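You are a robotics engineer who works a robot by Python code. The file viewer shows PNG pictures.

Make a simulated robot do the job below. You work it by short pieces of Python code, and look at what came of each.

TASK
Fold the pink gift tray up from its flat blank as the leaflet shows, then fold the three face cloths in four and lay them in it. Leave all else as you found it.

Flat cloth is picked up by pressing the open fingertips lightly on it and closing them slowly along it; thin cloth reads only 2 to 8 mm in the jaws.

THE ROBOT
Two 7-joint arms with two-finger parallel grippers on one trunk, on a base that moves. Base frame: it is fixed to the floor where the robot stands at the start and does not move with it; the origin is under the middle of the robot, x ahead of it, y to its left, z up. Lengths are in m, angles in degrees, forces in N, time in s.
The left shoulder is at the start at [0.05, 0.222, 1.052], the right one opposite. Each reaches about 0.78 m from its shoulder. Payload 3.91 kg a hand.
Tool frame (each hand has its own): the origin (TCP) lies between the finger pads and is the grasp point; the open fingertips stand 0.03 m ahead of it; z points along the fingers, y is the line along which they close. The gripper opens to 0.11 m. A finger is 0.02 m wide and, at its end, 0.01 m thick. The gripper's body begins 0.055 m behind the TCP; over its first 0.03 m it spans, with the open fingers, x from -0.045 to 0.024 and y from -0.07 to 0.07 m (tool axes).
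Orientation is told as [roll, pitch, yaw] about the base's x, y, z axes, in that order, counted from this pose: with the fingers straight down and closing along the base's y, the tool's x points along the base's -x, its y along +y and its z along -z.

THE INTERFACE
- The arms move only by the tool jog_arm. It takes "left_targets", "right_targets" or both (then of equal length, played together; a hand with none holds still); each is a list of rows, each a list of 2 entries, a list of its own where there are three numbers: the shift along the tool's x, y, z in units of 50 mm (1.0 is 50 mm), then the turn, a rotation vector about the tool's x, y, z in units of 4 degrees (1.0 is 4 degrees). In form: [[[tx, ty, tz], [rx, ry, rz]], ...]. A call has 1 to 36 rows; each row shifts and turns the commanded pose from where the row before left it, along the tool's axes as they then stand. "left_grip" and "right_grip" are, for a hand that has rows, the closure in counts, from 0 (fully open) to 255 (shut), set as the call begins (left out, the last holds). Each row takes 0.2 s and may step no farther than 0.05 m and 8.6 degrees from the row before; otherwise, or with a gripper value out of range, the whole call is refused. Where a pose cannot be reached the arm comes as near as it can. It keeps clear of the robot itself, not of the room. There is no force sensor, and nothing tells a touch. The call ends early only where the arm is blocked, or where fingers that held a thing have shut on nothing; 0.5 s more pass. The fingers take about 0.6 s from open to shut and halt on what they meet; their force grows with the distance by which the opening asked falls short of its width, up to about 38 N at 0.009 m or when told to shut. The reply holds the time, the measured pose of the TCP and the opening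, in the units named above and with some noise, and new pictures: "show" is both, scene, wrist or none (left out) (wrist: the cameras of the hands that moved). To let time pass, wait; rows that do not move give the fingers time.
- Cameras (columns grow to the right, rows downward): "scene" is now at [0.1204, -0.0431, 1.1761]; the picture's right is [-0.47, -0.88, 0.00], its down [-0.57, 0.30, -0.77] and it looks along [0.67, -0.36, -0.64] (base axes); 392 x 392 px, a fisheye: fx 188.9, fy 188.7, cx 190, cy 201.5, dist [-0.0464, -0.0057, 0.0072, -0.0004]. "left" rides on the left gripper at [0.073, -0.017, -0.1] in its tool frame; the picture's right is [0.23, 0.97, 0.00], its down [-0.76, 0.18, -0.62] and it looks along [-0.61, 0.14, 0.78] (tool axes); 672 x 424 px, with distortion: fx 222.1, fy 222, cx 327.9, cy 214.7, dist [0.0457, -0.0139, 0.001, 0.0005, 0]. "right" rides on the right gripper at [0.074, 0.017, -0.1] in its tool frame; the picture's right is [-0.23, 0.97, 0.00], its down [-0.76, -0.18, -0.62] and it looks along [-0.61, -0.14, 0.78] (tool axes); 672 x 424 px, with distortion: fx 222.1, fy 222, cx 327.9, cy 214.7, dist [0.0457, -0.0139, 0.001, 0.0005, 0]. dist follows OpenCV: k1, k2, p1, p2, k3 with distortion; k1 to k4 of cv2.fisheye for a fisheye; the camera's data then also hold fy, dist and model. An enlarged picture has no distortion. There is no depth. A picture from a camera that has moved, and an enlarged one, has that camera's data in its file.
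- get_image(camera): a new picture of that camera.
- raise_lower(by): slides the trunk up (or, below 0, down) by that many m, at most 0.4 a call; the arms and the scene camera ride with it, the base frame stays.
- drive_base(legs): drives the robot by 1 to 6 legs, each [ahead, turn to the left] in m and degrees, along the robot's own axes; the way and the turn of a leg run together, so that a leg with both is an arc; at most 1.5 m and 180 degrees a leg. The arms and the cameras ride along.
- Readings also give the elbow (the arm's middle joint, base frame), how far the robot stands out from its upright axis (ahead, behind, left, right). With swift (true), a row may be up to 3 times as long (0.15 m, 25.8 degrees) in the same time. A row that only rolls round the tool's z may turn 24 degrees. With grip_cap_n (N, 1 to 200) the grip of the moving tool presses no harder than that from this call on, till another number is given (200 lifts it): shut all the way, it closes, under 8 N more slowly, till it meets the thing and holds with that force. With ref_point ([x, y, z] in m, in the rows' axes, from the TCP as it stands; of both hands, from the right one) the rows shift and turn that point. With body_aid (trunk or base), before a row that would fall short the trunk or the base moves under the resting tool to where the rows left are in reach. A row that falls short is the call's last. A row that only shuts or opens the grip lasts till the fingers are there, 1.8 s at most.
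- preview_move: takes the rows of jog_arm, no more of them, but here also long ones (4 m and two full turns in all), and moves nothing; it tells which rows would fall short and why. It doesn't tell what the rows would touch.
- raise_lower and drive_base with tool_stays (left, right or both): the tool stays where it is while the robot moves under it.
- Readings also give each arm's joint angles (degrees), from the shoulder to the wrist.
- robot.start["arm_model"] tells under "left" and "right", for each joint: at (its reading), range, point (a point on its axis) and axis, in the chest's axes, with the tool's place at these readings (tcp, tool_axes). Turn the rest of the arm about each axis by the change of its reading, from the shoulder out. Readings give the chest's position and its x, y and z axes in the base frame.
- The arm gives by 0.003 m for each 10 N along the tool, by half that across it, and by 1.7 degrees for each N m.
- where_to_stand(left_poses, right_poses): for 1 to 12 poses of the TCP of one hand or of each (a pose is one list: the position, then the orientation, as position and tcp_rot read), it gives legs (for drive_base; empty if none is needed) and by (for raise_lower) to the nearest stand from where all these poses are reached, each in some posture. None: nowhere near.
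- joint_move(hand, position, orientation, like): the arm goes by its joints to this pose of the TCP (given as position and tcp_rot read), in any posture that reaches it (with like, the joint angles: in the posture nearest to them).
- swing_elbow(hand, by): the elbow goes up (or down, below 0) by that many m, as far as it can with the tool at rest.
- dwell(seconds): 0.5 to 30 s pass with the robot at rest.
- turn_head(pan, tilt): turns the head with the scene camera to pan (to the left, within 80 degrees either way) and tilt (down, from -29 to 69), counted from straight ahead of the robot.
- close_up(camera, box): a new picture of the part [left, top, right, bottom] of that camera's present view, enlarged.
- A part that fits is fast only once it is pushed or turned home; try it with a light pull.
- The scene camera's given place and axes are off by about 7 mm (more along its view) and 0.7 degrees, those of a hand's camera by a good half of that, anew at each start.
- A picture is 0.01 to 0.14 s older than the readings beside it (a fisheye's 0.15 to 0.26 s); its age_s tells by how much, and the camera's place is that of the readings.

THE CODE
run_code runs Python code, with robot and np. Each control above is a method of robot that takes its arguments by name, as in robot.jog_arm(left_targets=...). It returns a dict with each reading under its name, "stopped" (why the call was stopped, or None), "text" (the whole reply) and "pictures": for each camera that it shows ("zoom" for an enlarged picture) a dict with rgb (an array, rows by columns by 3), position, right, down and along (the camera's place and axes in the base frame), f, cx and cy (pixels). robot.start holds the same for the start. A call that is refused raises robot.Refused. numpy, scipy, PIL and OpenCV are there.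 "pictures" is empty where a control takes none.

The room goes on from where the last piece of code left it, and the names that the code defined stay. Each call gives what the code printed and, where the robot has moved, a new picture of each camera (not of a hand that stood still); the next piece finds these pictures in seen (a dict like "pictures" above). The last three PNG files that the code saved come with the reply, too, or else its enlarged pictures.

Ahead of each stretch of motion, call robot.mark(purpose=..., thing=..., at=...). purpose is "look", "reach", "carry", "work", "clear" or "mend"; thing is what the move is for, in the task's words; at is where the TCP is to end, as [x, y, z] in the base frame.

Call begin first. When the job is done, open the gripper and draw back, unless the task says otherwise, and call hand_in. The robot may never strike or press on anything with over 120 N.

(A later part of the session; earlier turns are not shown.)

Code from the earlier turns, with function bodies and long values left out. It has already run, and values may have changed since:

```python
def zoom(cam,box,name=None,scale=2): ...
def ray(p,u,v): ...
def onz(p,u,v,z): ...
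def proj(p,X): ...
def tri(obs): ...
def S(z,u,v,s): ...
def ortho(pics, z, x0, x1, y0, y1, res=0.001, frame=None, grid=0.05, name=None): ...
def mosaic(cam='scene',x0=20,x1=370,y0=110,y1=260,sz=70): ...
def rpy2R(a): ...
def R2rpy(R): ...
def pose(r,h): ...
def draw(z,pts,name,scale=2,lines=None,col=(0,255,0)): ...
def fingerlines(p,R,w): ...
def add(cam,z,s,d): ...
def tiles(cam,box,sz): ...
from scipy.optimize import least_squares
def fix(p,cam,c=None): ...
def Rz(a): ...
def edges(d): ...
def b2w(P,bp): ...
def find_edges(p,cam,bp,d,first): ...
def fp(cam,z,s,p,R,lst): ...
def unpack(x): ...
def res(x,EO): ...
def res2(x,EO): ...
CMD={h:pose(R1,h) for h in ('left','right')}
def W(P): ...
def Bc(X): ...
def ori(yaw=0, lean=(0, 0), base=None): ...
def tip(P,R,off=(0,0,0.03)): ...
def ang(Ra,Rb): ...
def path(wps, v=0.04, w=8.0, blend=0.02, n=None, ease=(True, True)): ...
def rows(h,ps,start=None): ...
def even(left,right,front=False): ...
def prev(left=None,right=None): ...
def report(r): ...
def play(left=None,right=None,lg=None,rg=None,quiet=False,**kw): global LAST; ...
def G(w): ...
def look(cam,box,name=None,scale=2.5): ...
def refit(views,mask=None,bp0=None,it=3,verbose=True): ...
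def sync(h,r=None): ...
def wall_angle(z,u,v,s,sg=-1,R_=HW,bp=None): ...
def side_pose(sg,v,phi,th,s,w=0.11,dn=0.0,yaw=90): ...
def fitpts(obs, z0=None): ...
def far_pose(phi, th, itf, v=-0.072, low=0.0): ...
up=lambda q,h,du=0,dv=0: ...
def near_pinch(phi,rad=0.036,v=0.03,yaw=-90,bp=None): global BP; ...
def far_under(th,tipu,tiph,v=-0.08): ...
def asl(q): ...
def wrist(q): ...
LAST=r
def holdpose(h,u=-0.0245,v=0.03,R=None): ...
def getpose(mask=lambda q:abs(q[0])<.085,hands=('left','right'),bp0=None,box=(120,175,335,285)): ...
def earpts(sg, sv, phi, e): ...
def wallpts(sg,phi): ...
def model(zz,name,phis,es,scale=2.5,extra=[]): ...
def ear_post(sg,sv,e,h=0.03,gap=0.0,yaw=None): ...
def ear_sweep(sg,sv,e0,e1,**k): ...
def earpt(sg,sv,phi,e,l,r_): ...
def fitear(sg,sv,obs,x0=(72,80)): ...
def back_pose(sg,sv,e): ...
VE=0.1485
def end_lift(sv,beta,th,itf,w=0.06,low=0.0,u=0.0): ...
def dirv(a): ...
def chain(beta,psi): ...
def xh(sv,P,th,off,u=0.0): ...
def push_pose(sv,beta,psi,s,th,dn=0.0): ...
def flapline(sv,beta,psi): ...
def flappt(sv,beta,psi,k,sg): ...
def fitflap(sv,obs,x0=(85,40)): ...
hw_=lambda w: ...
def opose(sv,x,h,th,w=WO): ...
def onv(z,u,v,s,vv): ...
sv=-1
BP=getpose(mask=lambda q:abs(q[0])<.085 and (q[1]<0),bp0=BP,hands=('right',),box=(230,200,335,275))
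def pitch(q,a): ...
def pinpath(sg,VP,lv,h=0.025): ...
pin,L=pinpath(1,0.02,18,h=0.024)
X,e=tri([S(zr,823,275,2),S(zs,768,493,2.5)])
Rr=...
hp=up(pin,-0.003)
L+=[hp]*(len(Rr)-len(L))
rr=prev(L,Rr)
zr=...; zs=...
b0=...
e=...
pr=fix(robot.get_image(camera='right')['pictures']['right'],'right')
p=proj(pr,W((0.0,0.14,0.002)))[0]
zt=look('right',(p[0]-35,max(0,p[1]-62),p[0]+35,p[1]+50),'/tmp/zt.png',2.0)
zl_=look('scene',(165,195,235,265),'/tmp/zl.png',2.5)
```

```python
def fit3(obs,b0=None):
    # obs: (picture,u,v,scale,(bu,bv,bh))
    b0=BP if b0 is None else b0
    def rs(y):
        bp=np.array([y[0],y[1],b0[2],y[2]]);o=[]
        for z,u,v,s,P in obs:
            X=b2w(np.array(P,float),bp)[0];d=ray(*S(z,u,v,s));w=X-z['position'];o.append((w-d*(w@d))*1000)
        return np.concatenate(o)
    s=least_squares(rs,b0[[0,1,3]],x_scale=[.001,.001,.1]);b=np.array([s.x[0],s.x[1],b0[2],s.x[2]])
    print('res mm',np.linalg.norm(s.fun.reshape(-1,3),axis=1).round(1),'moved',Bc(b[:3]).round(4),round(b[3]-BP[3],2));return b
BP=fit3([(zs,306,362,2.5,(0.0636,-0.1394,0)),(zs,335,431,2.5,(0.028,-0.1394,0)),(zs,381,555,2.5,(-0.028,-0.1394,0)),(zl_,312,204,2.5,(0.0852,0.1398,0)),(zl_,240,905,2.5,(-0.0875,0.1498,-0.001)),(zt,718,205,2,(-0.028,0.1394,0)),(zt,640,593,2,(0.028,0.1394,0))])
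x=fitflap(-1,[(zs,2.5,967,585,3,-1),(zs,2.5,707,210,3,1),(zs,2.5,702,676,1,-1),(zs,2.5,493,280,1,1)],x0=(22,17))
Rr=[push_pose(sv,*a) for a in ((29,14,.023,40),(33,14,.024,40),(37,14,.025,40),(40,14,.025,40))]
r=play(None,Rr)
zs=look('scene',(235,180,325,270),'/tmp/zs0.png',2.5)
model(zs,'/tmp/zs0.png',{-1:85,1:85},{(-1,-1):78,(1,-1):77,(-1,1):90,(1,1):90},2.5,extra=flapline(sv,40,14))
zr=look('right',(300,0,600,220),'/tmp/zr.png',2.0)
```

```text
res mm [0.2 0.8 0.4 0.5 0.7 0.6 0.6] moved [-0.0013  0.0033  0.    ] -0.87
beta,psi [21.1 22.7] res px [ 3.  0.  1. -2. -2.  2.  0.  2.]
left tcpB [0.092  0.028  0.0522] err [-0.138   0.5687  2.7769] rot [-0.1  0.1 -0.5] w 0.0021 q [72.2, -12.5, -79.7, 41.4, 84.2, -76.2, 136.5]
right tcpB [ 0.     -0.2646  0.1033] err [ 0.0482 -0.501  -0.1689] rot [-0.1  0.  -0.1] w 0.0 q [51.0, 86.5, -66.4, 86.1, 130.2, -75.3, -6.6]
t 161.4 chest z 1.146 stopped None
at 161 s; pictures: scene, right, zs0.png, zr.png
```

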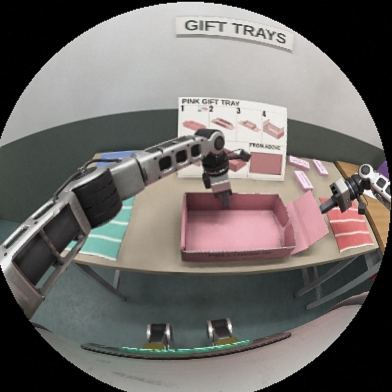

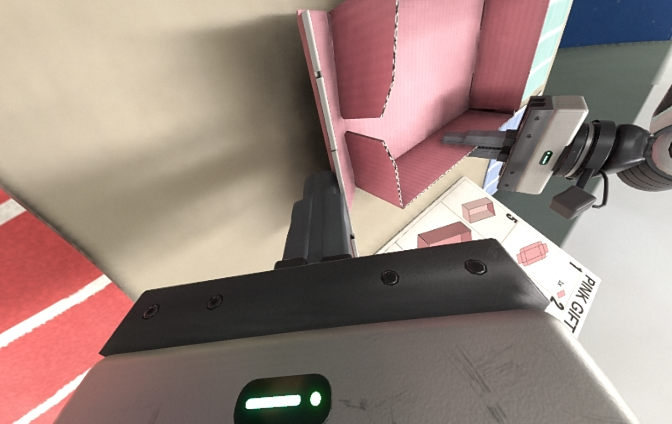

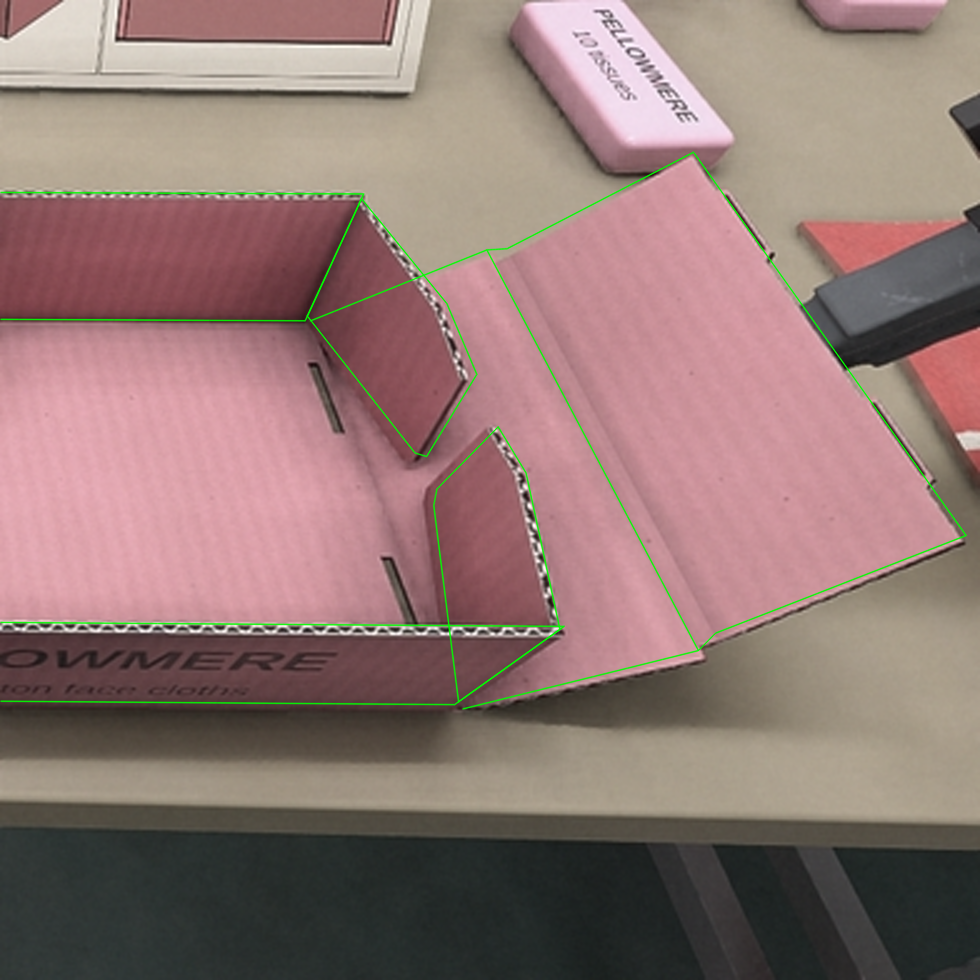

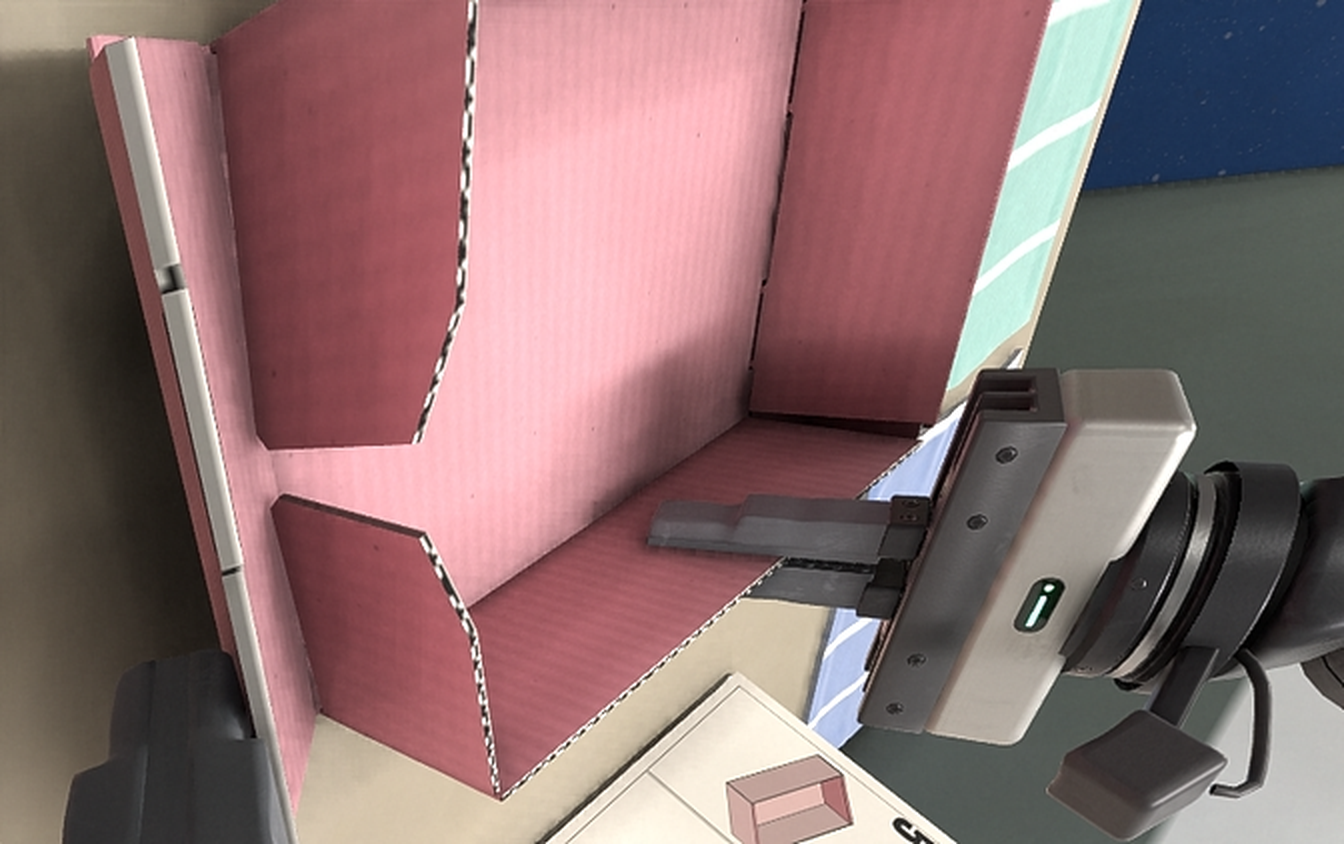

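```python
seq=((42,20,.025,40),(48,20,.026,40),(56,19,.027,40),(64,18,.028,40),(72,18,.029,40),(80,18,.03,40),(86,18,.031,40),(90,22,.032,40),(90.5,30,.035,40),(90.5,38,.037,39))
Rr=[push_pose(sv,*a) for a in seq]
rest=[push_pose(sv,*a) for a in ((90.5,45,.039,38),(90.5,52,.040,35),(90.5,60,.041,29),(90.5,69,.041,21),(90.5,77,.041,13),(90.5,85,.041,5),(90.5,92,.041,-2))]
rr=prev(None,Rr+rest)
if 'every row' in rr['text']:
    robot.mark(purpose='work',thing='pink gift tray: raise the right end wall and roll its inner wall over',at=list(map(float,rest[-1][0])))
    r=play(None,Rr)
    zs=look('scene',(225,170,315,260),'/tmp/zs0.png',2.5)
    model(zs,'/tmp/zs0.png',{-1:85,1:85},{(-1,-1):90,(1,-1):90,(-1,1):90,(1,1):90},2.5,extra=flapline(sv,90,38))
```

```text
every row is in reach
left tcpB [0.0918 0.0279 0.0522] err [-0.3343  0.5301  2.7769] rot [-0.1  0.  -0.5] w 0.0021 q [72.2, -12.5, -79.7, 41.4, 84.1, -76.1, 136.6]
right tcpB [ 0.0004 -0.1519  0.1249] err [0.388  0.289  2.3857] rot [ 0.4 -0.4 -0.1] w 0.0 q [61.3, 83.2, -72.5, 105.1, 122.2, -65.2, 15.2]
t 163.7 chest z 1.1459 stopped None
at 164 s; pictures: scene, right, zs0.png
```

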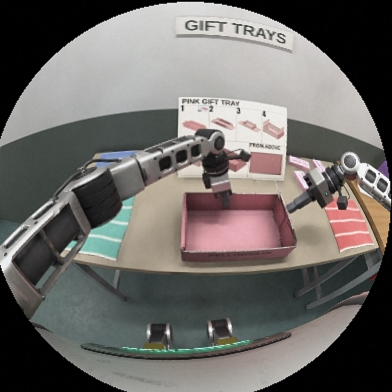

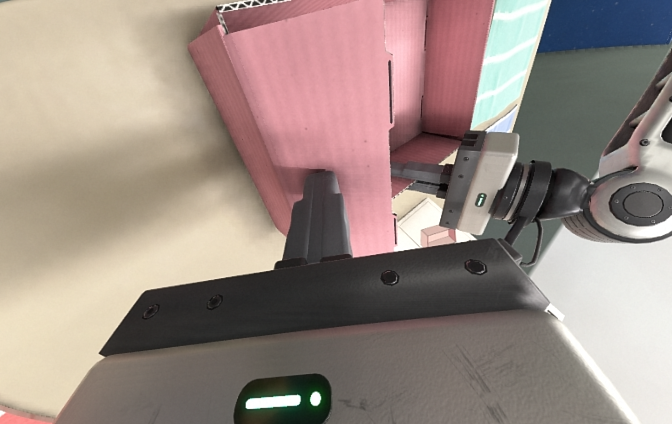

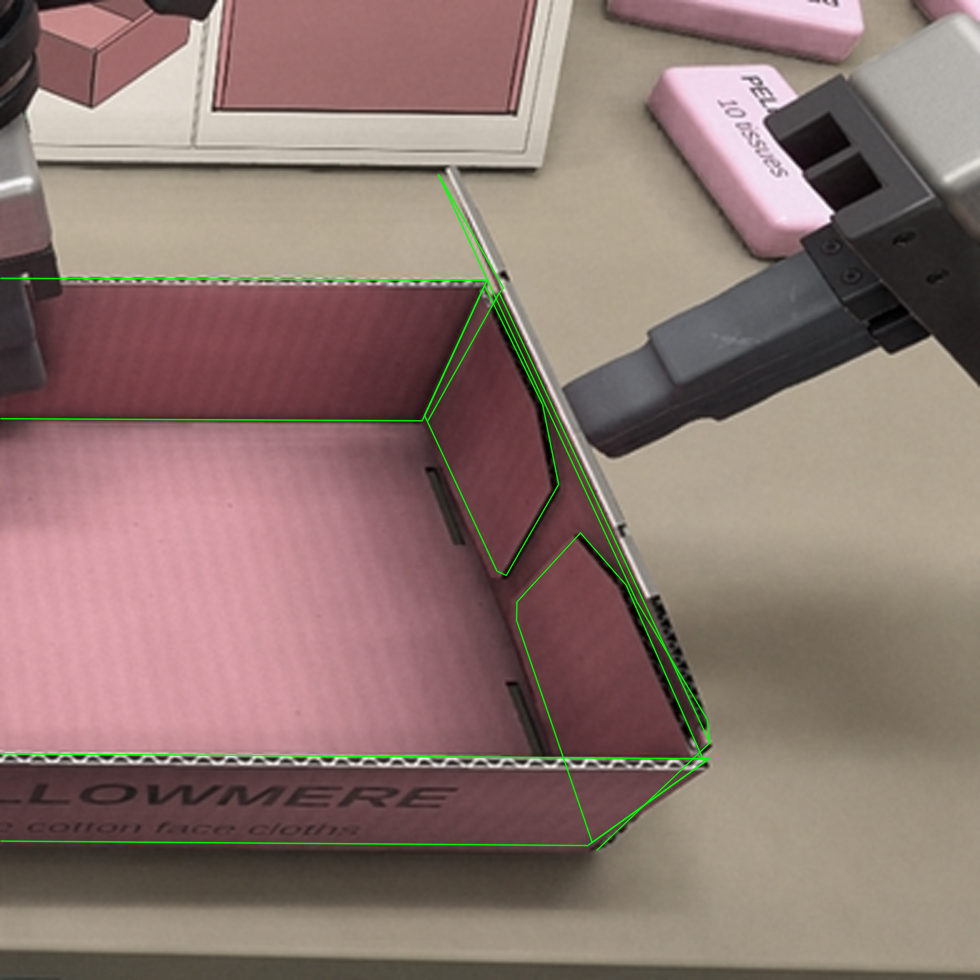

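```python
rest=[push_pose(sv,*a) for a in ((90.5,45,.038,38),(90.5,52,.0385,35),(90.5,60,.039,29),(90.5,69,.039,21),(90.5,77,.039,13),(90.5,85,.039,5),(90.5,91,.039,-1),(90.5,94,.039,-4))]
print([ (Bc(q[0]+q[1][:,2]*.03)-[0,-VE,0]).round(4) for q in rest])
r=play(None,rest)
zs=look('scene',(225,170,315,260),'/tmp/zs0.png',2.5)
model(zs,'/tmp/zs0.png',{-1:85,1:85},{(-1,-1):90,(1,-1):90,(-1,1):90,(1,1):90},2.5,extra=flapline(sv,90,94))
zr=look('right',(200,0,500,220));draw(zr,None,'/tmp/zr.png',2.0,flapline(sv,90,94))
```

```text
[array([0.    , 0.0179, 0.0958]), array([0.    , 0.0204, 0.0929]), array([-0.    ,  0.0225,  0.0896]), array([0.    , 0.0246, 0.0861]), array([-0.    ,  0.026 ,  0.0829]), array([0.    , 0.027 , 0.0796]), array([-0.    ,  0.0275,  0.0771]), array([0.    , 0.0276, 0.0758])]
left tcpB [0.0918 0.0279 0.0522] err [-0.3343  0.5301  2.7769] rot [-0.1  0.  -0.5] w 0.0021 q [72.2, -12.5, -79.7, 41.5, 84.1, -76.1, 136.7]
right tcpB [ 0.0007 -0.1171  0.1072] err [0.6695 1.6862 1.4668] rot [-0.1 -0.4 -0.2] w 0.0 q [71.5, 62.8, -77.4, 116.8, 78.4, -93.5, 58.3]
t 165.7 chest z 1.1458 stopped None
at 166 s; pictures: scene, right, zs0.png, zr.png
```

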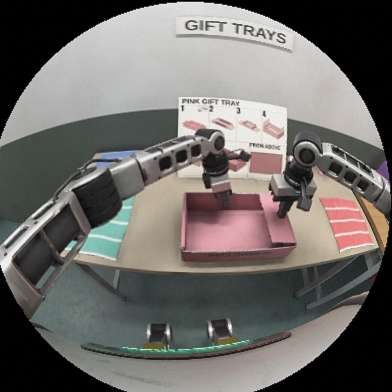

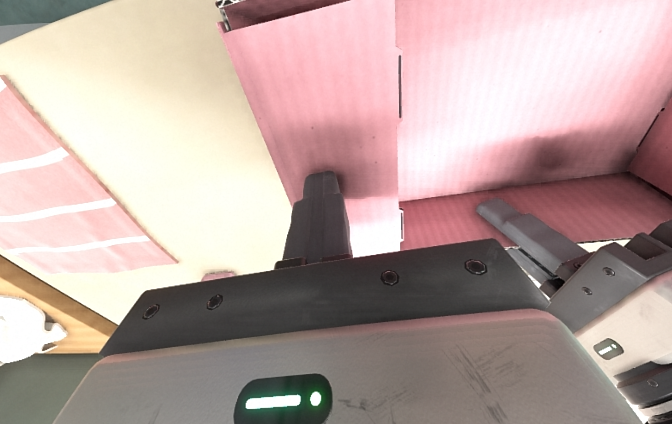

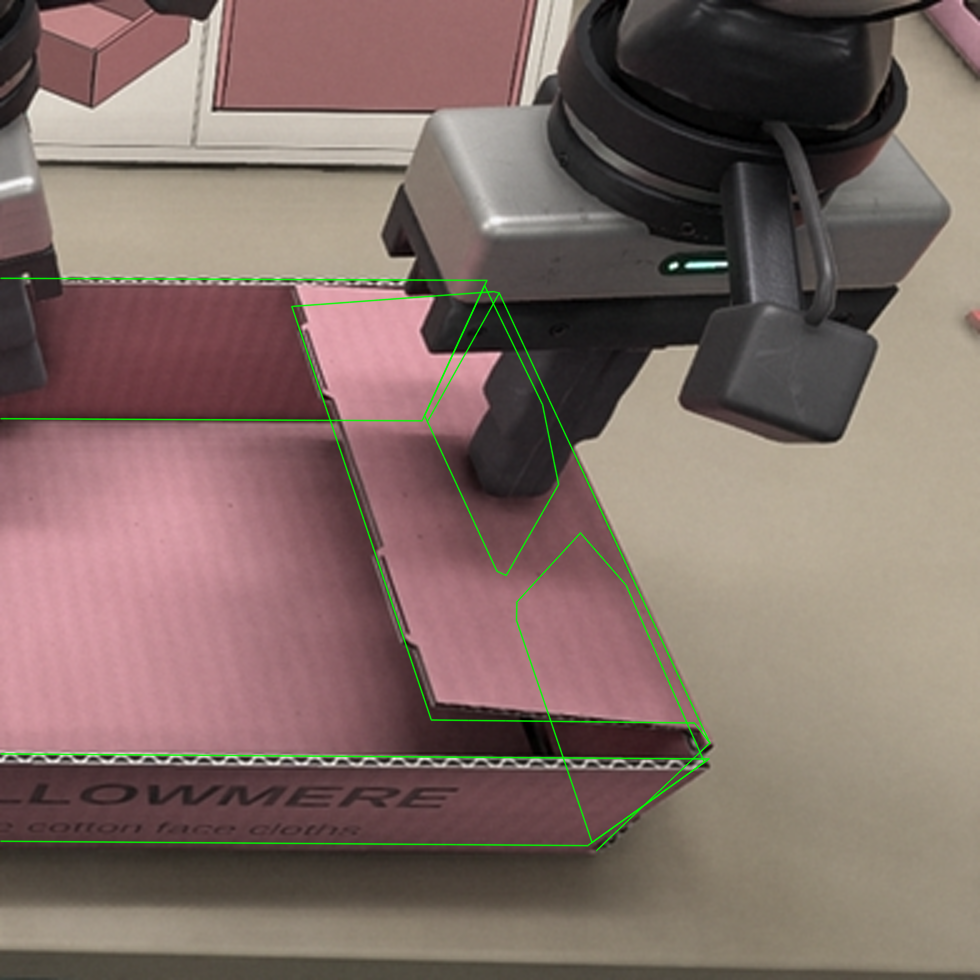

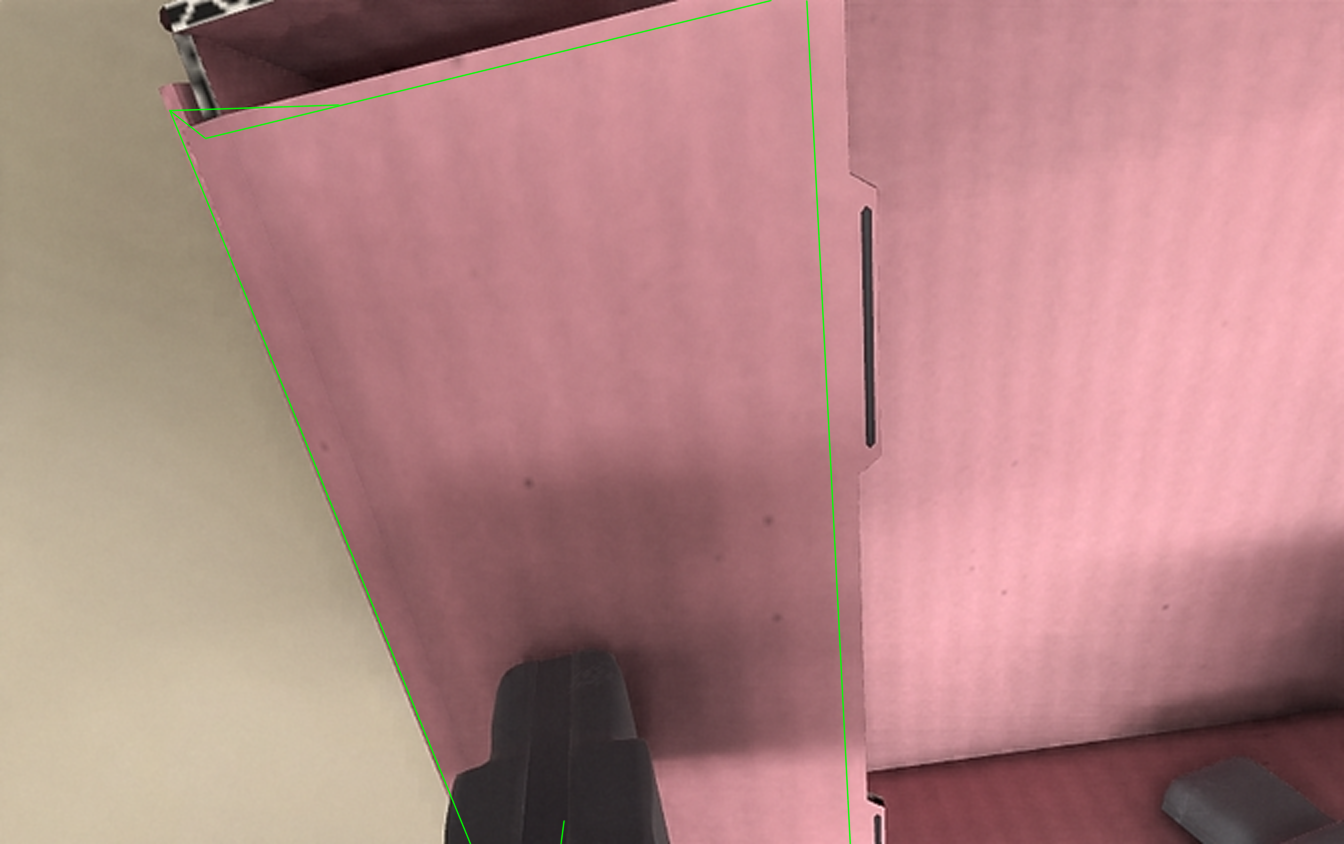

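```python
r=play(None,[xh(sv,(-0.0265,0.0775),-6,0.0),xh(sv,(-0.0262,0.0772),-6.5,0.0)],rg=G(0.068))
zs=look('scene',(225,170,315,260),'/tmp/zs0.png',2.5)
zr=look('right',(200,0,500,220));draw(zr,None,'/tmp/zr.png',2.0,flapline(sv,90,94))
```

```text
left tcpB [0.0918 0.0278 0.0522] err [-0.3149  0.432   2.7769] rot [-0.1  0.  -0.5] w 0.0021 q [72.2, -12.4, -79.7, 41.6, 84.1, -76.1, 136.7]
right tcpB [ 0.0004 -0.1183  0.1076] err [0.3914 0.6193 0.5928] rot [-0.2 -0.2 -0.1] w 0.0684 q [72.0, 61.5, -77.9, 116.7, 77.1, -96.0, 59.3]
t 166.4 chest z 1.1458 stopped None
at 166 s; pictures: scene, right, zs0.png, zr.png
```

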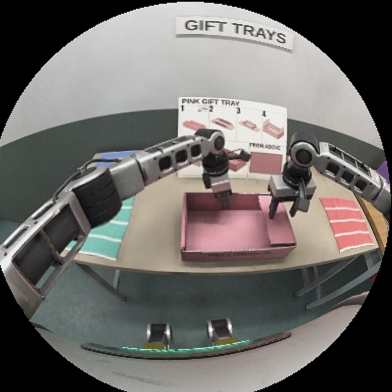

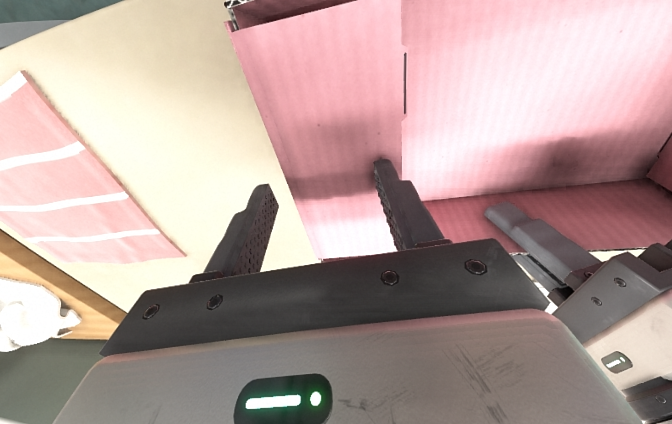

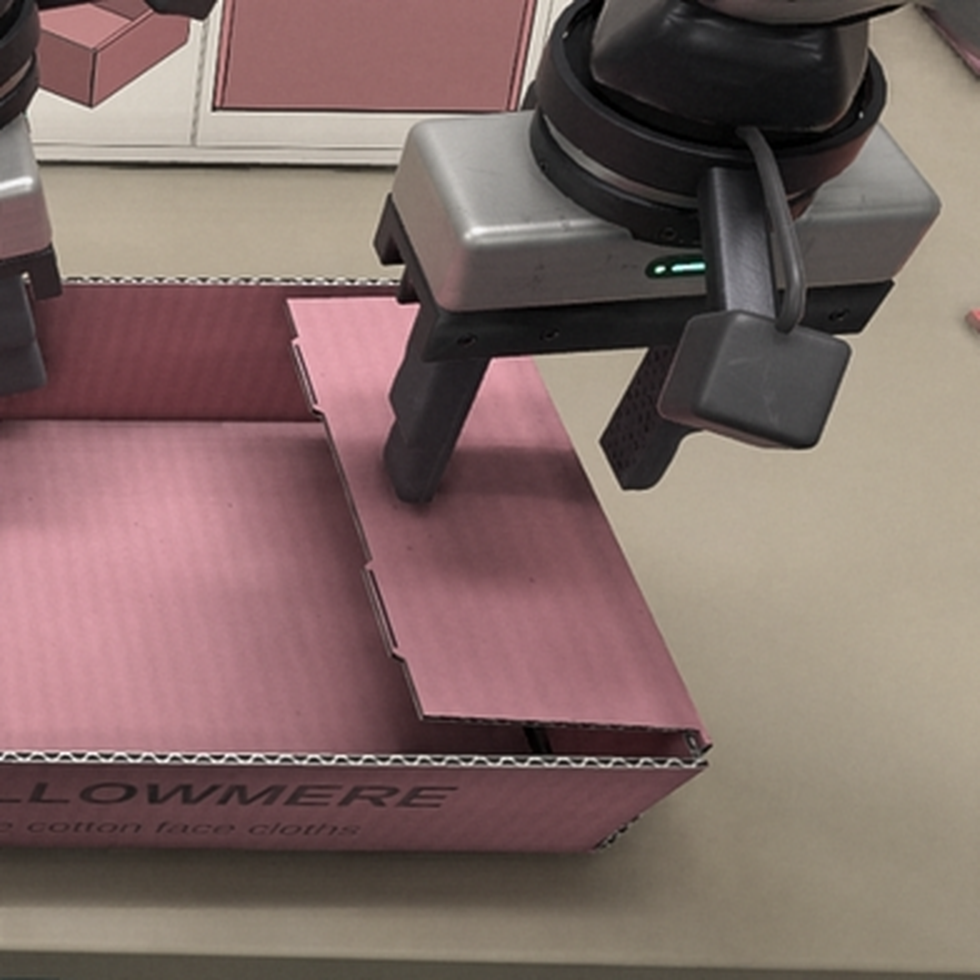

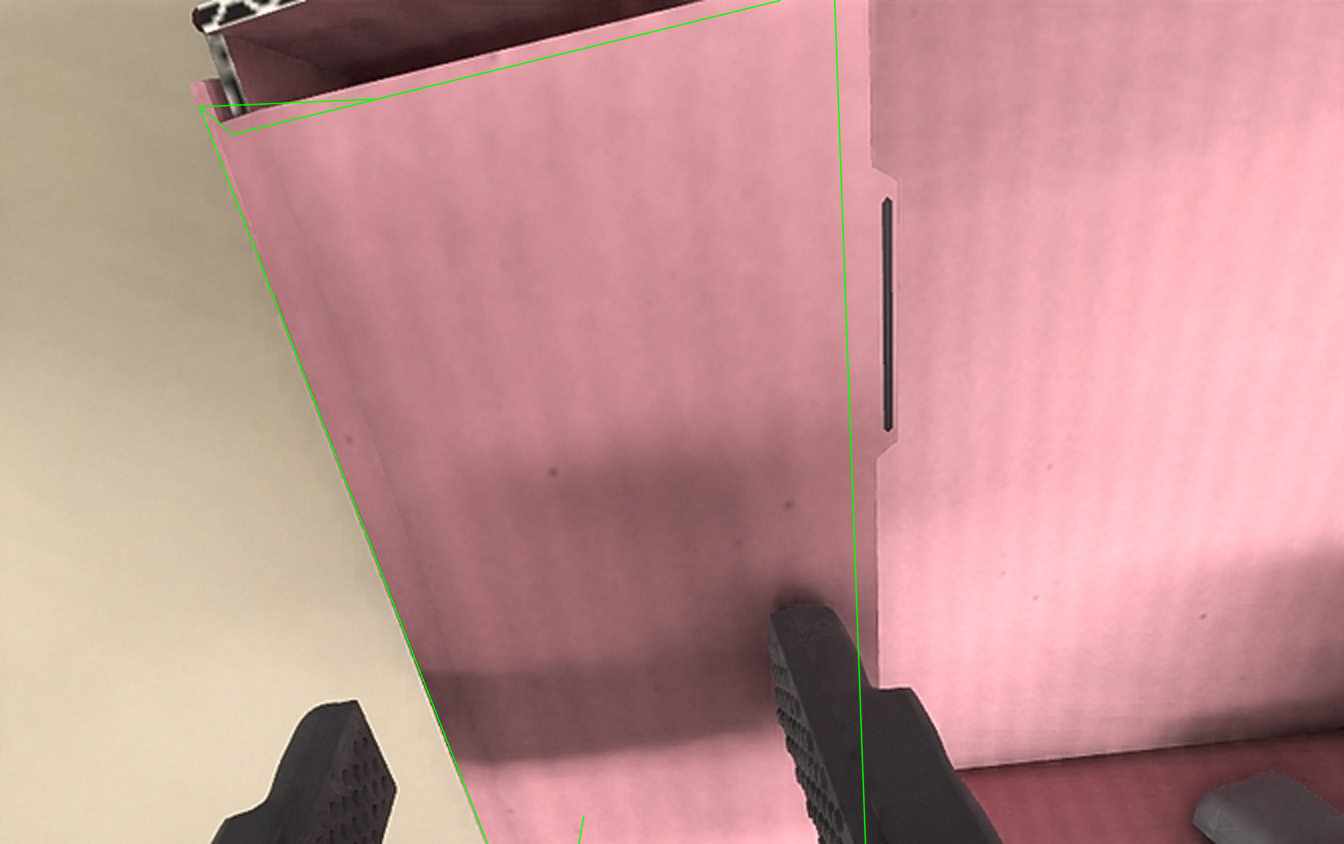

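```python
robot.mark(purpose='work',thing='pink gift tray: roll the right inner wall down into the tray',at=list(map(float,xh(sv,(-0.029,0.0065),0,0)[0])))
r=play(None,[xh(sv,P,th,0.0) for P,th in (((-0.027,0.074),-4.5),((-0.028,0.066),-2),((-0.029,0.056),0),((-0.029,0.048),0))],quiet=True)
err=(pose(r,'right')[0]-CMD['right'][0])@Rz(BP[3]);print(err*1000)
if err[2]<0.004:
    Rp=pin[1]
    L=path([CMD['left'],up(pin,0.02,0.002,0.002),tip((0.093,0.04,0.092),Rp),tip((0.05,0.11,0.105),ori(45)),tip((0.0,0.168,0.10),ori(0))],v=0.03,w=8.3,blend=0.01)
    Rr=path([CMD['right'],xh(sv,(-0.029,0.036),0,0)],n=4)
    rr=prev(L,None)
    if 'every row' in rr['text']:
        robot.mark(purpose='clear',thing='pink gift tray: far wall (left hand)',at=list(map(float,L[-1][0])))
        r=play(L,Rr+[Rr[-1]]*(len(L)-len(Rr)),lg=G(0.03),quiet=True)
        robot.mark(purpose='work',thing='pink gift tray: press the right inner wall out against the ears',at=list(map(float,xh(sv,(-0.029,0.0065),0,0)[0])))
        r=play(None,[xh(sv,(-0.029,h),0,0) for h in (0.034,0.026,0.016,0.009,0.0065)],rg=G(0.036))
        zs=look('scene',(215,180,305,270),'/tmp/zs0.png',2.5)
        zr=look('right',(240,0,440,200),'/tmp/zr.png',2.0)
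```

```text
[ 0.0345 -0.0779  0.8   ]
every row is in reach
left tcpB [-0.0003  0.1672  0.1299] err [-0.258  -0.8343 -0.1   ] rot [-0.1  0.2  0. ] w 0.0303 q [83.8, 16.9, -87.0, 96.6, 84.5, -91.9, 74.3]
right tcpB [ 0.001  -0.1198  0.0373] err [ 0.9948 -0.2965  0.8   ] rot [ 0.   0.2 -0.2] w 0.036 q [62.5, 63.0, -79.6, 112.3, 73.3, -81.7, 54.7]
t 172.7 chest z 1.1457 stopped None
at 173 s; pictures: scene, right, left, zs0.png, zr.png
```

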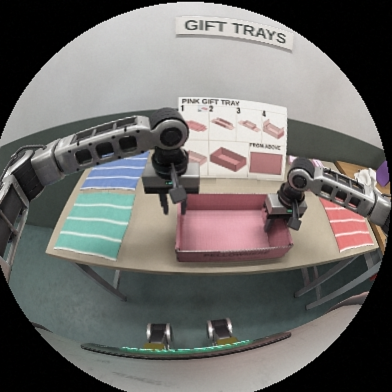

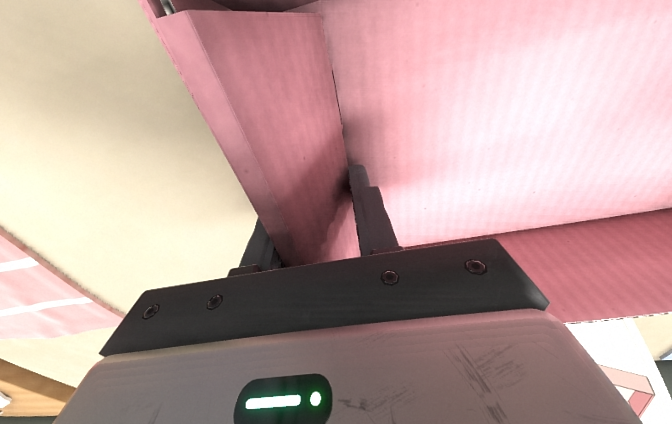

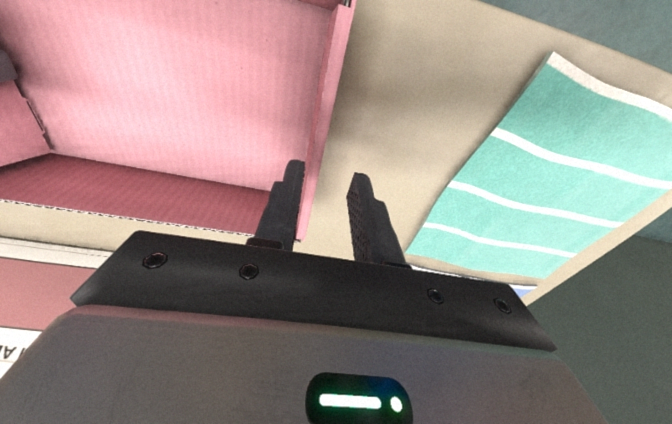

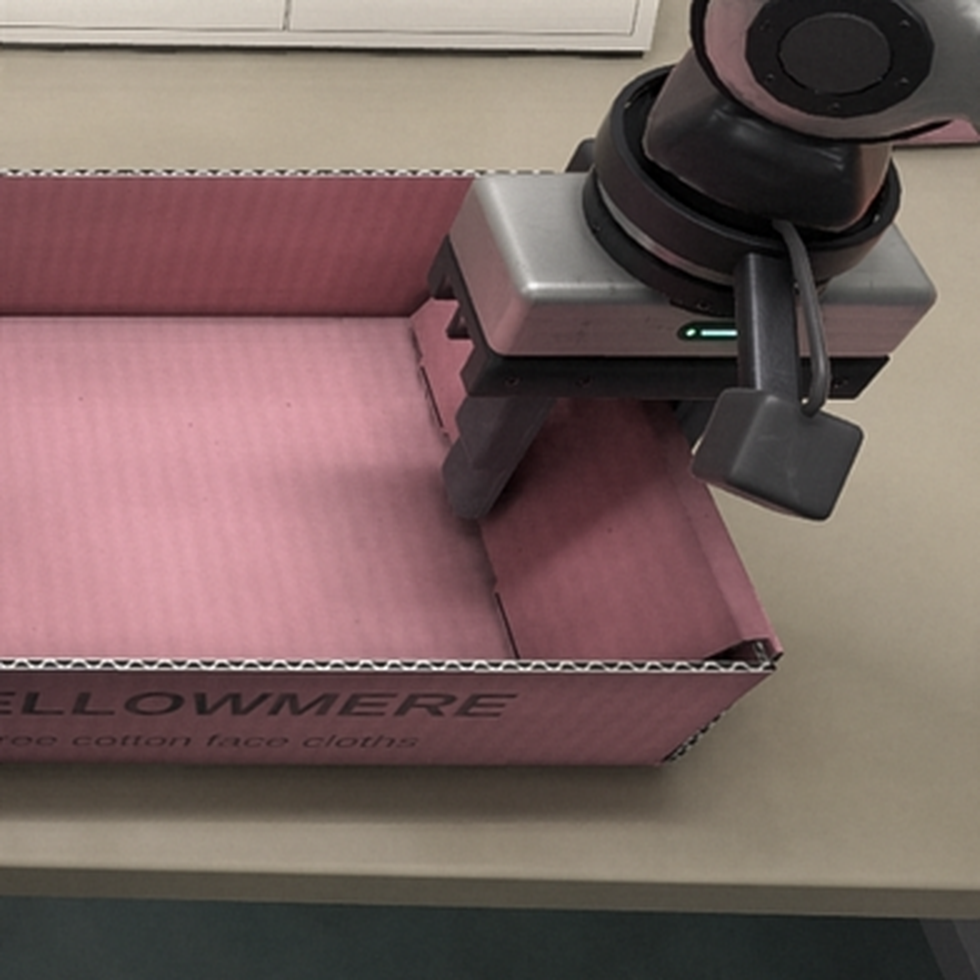

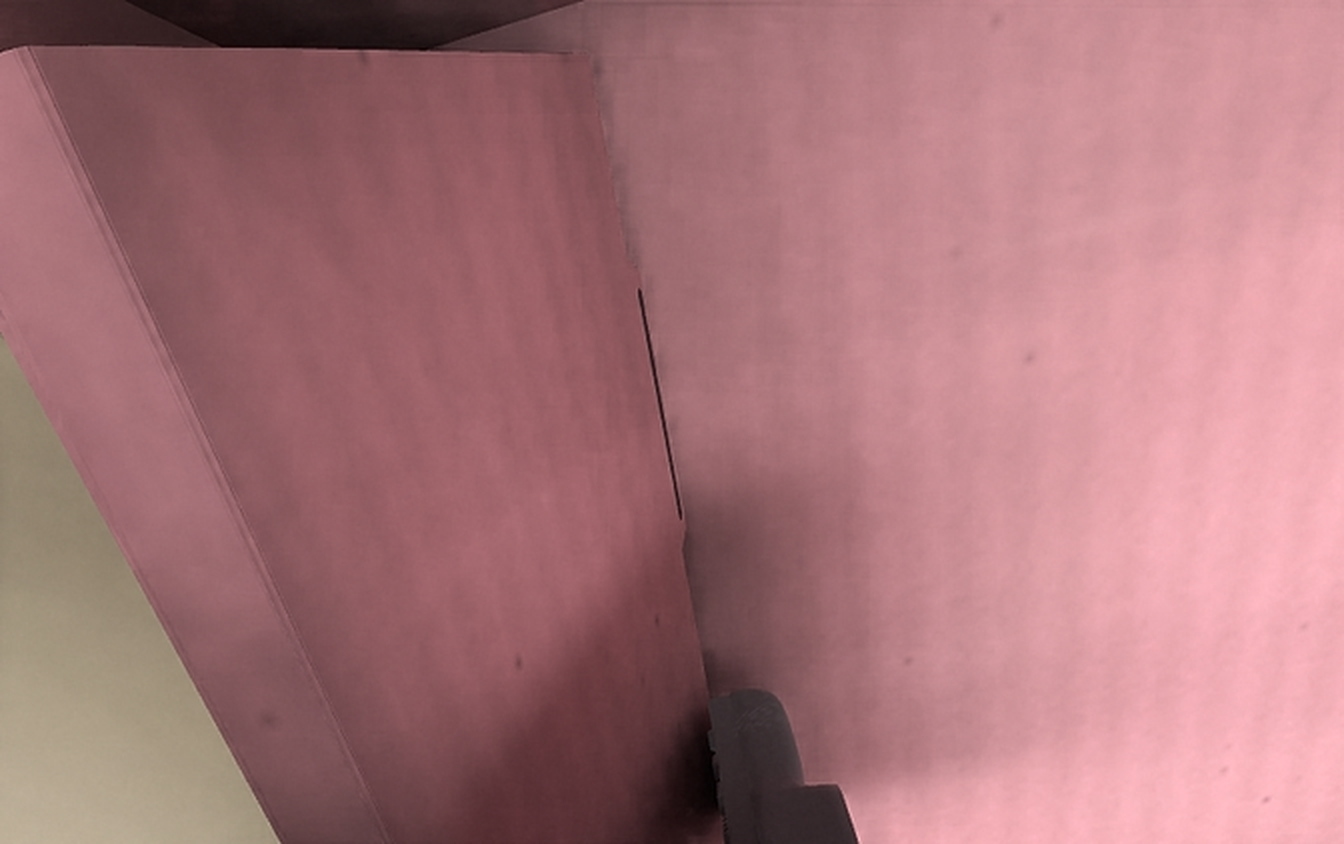

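```python
r=play(None,[CMD['right']],rg=255)
zs=look('scene',(235,205,290,260),'/tmp/zs0.png',2.5)
zl_=look('left',(0,60,110,170),'/tmp/zl.png',2.0)
zr=look('right',(240,20,380,150),'/tmp/zr.png',2.0)
```

```text
left tcpB [-0.0003  0.1672  0.1299] err [-0.258  -0.8343 -0.1   ] rot [-0.1  0.2  0. ] w 0.0303 q [83.8, 16.9, -87.0, 96.6, 84.5, -91.9, 74.3]
right tcpB [ 0.0007 -0.1195  0.0372] err [ 0.7406 -0.0408  0.7   ] rot [ 0.8  0.1 -0.2] w 0.0132 q [62.2, 63.4, -79.3, 112.4, 73.7, -80.9, 54.3]
t 174.0 chest z 1.1457 stopped None
at 174 s; pictures: scene, right, zs0.png, zl.png, zr.png
```

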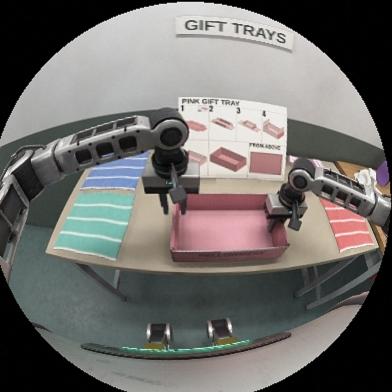

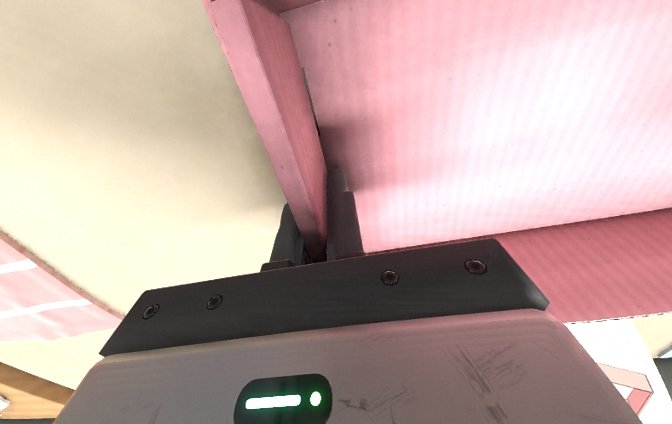

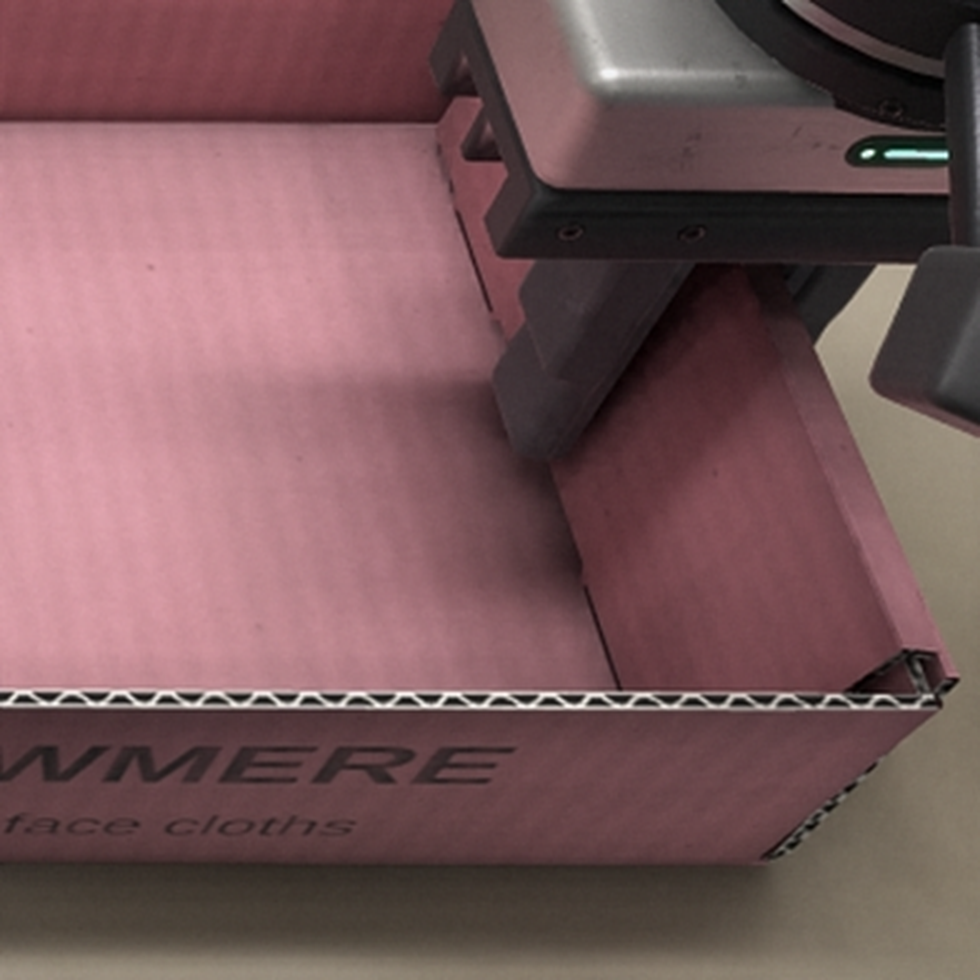

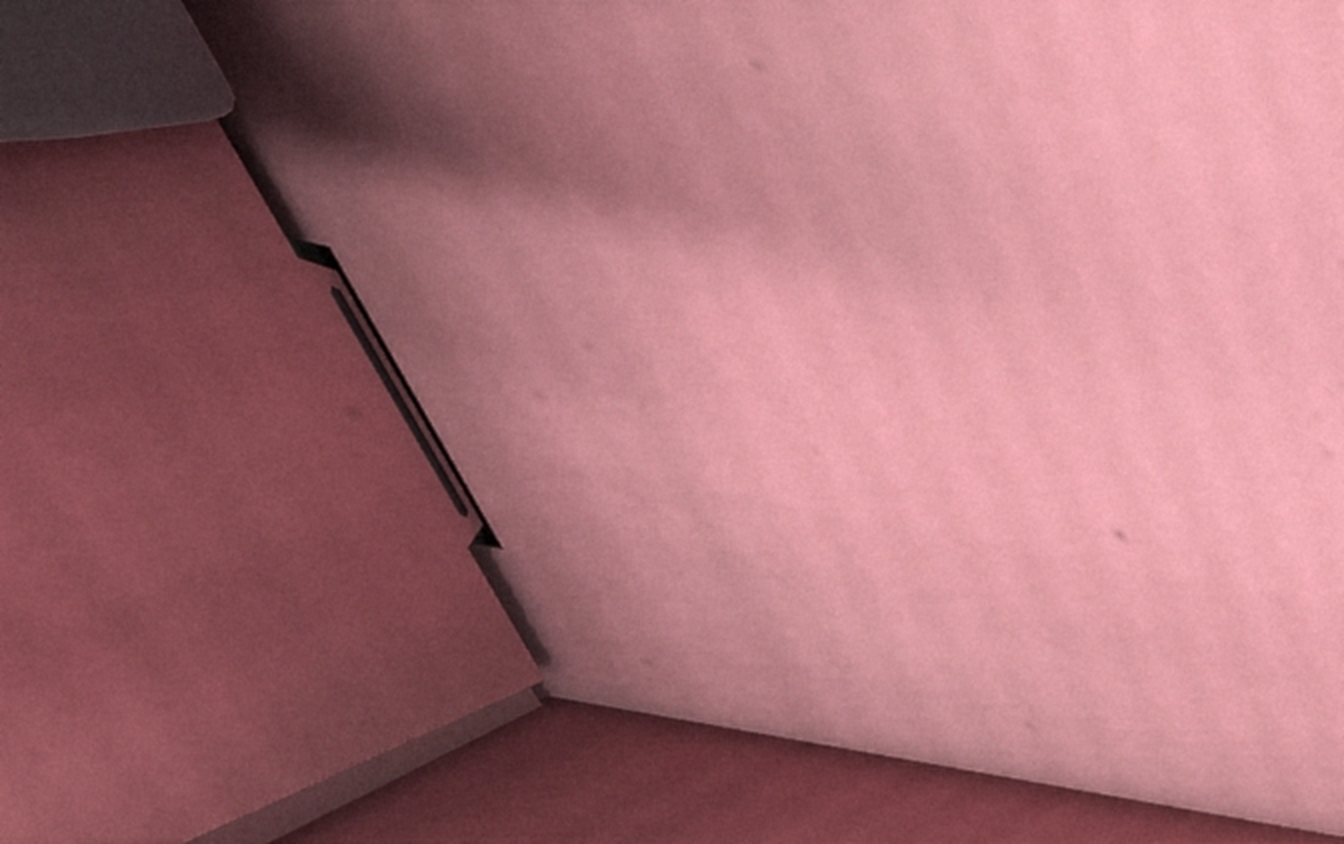

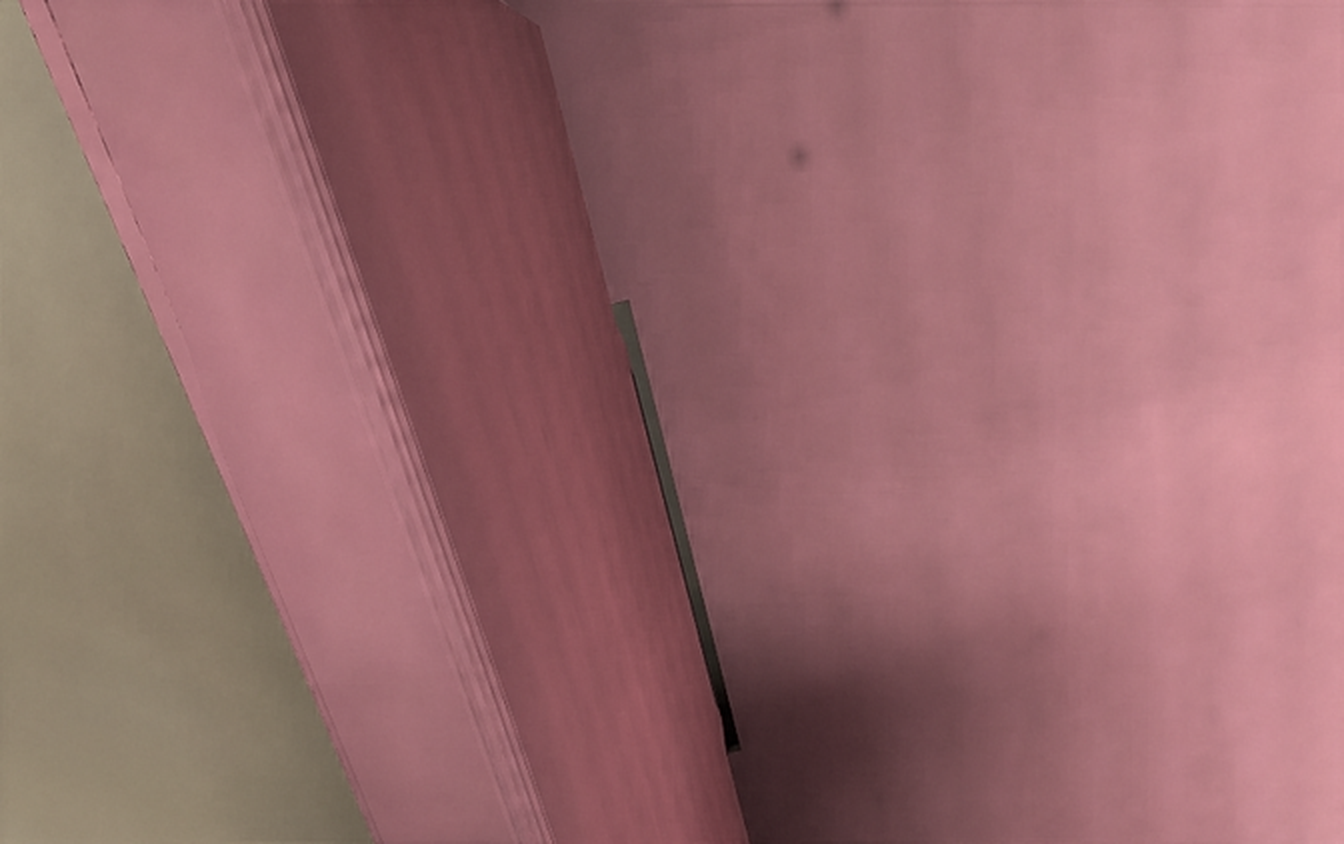

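```python
print(Bc(zr['position']),Bc(pose(LAST,'right')[0]))
for nm,(u,v) in {'foot corner':(541,27),'slot tr':(629,300),'slot tl':(612,304),'slot br':(740,748),'slot bl':(728,752),'foot low':(749,840)}.items():
    print(nm,Bc(onz(*S(zr,u,v,2),BP[2])),Bc(onz(*S(zr,u,v,2),BP[2]+.003)))
for nm,(u,v) in {'top in':(268,0),'top in2':(552,840),'top out':(22,0),'top out2':(374,840)}.items():
    print(nm,Bc(onz(*S(zr,u,v,2),BP[2]+.072)),Bc(onz(*S(zr,u,v,2),BP[2]+.075)))
z1=look('right',(260,150,370,275),'/tmp/z1.png',2.0)
z2=look('scene',(272,232,302,262),'/tmp/z2.png',2.5)
z3=look('right',(185,0,305,75),'/tmp/z3.png',2.0)
```

```text
[-0.0748 -0.1     0.1382] [ 0.0007 -0.1195  0.0372]
foot corner [-0.0821 -0.1152  0.    ] [-0.0819 -0.1149  0.003 ]
slot tr [-0.065  -0.1138  0.    ] [-0.0652 -0.1135  0.003 ]
slot tl [-0.0651 -0.1152  0.    ] [-0.0653 -0.1148  0.003 ]
slot br [-0.0293 -0.1138  0.    ] [-0.0303 -0.1135  0.003 ]
slot bl [-0.0292 -0.115   0.    ] [-0.0302 -0.1146  0.003 ]
foot low [-0.0206 -0.1151  0.    ] [-0.0217 -0.1148  0.003 ]
top in [-0.081 -0.116  0.072] [-0.0807 -0.1153  0.075 ]
top in2 [-0.0509 -0.1161  0.072 ] [-0.0519 -0.1153  0.075 ]
top out [-0.0828 -0.1241  0.072 ] [-0.0824 -0.123   0.075 ]
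top out2 [-0.0527 -0.124   0.072 ] [-0.0537 -0.1229  0.075 ]
at 174 s; pictures: z1.png, z2.png, z3.png
```

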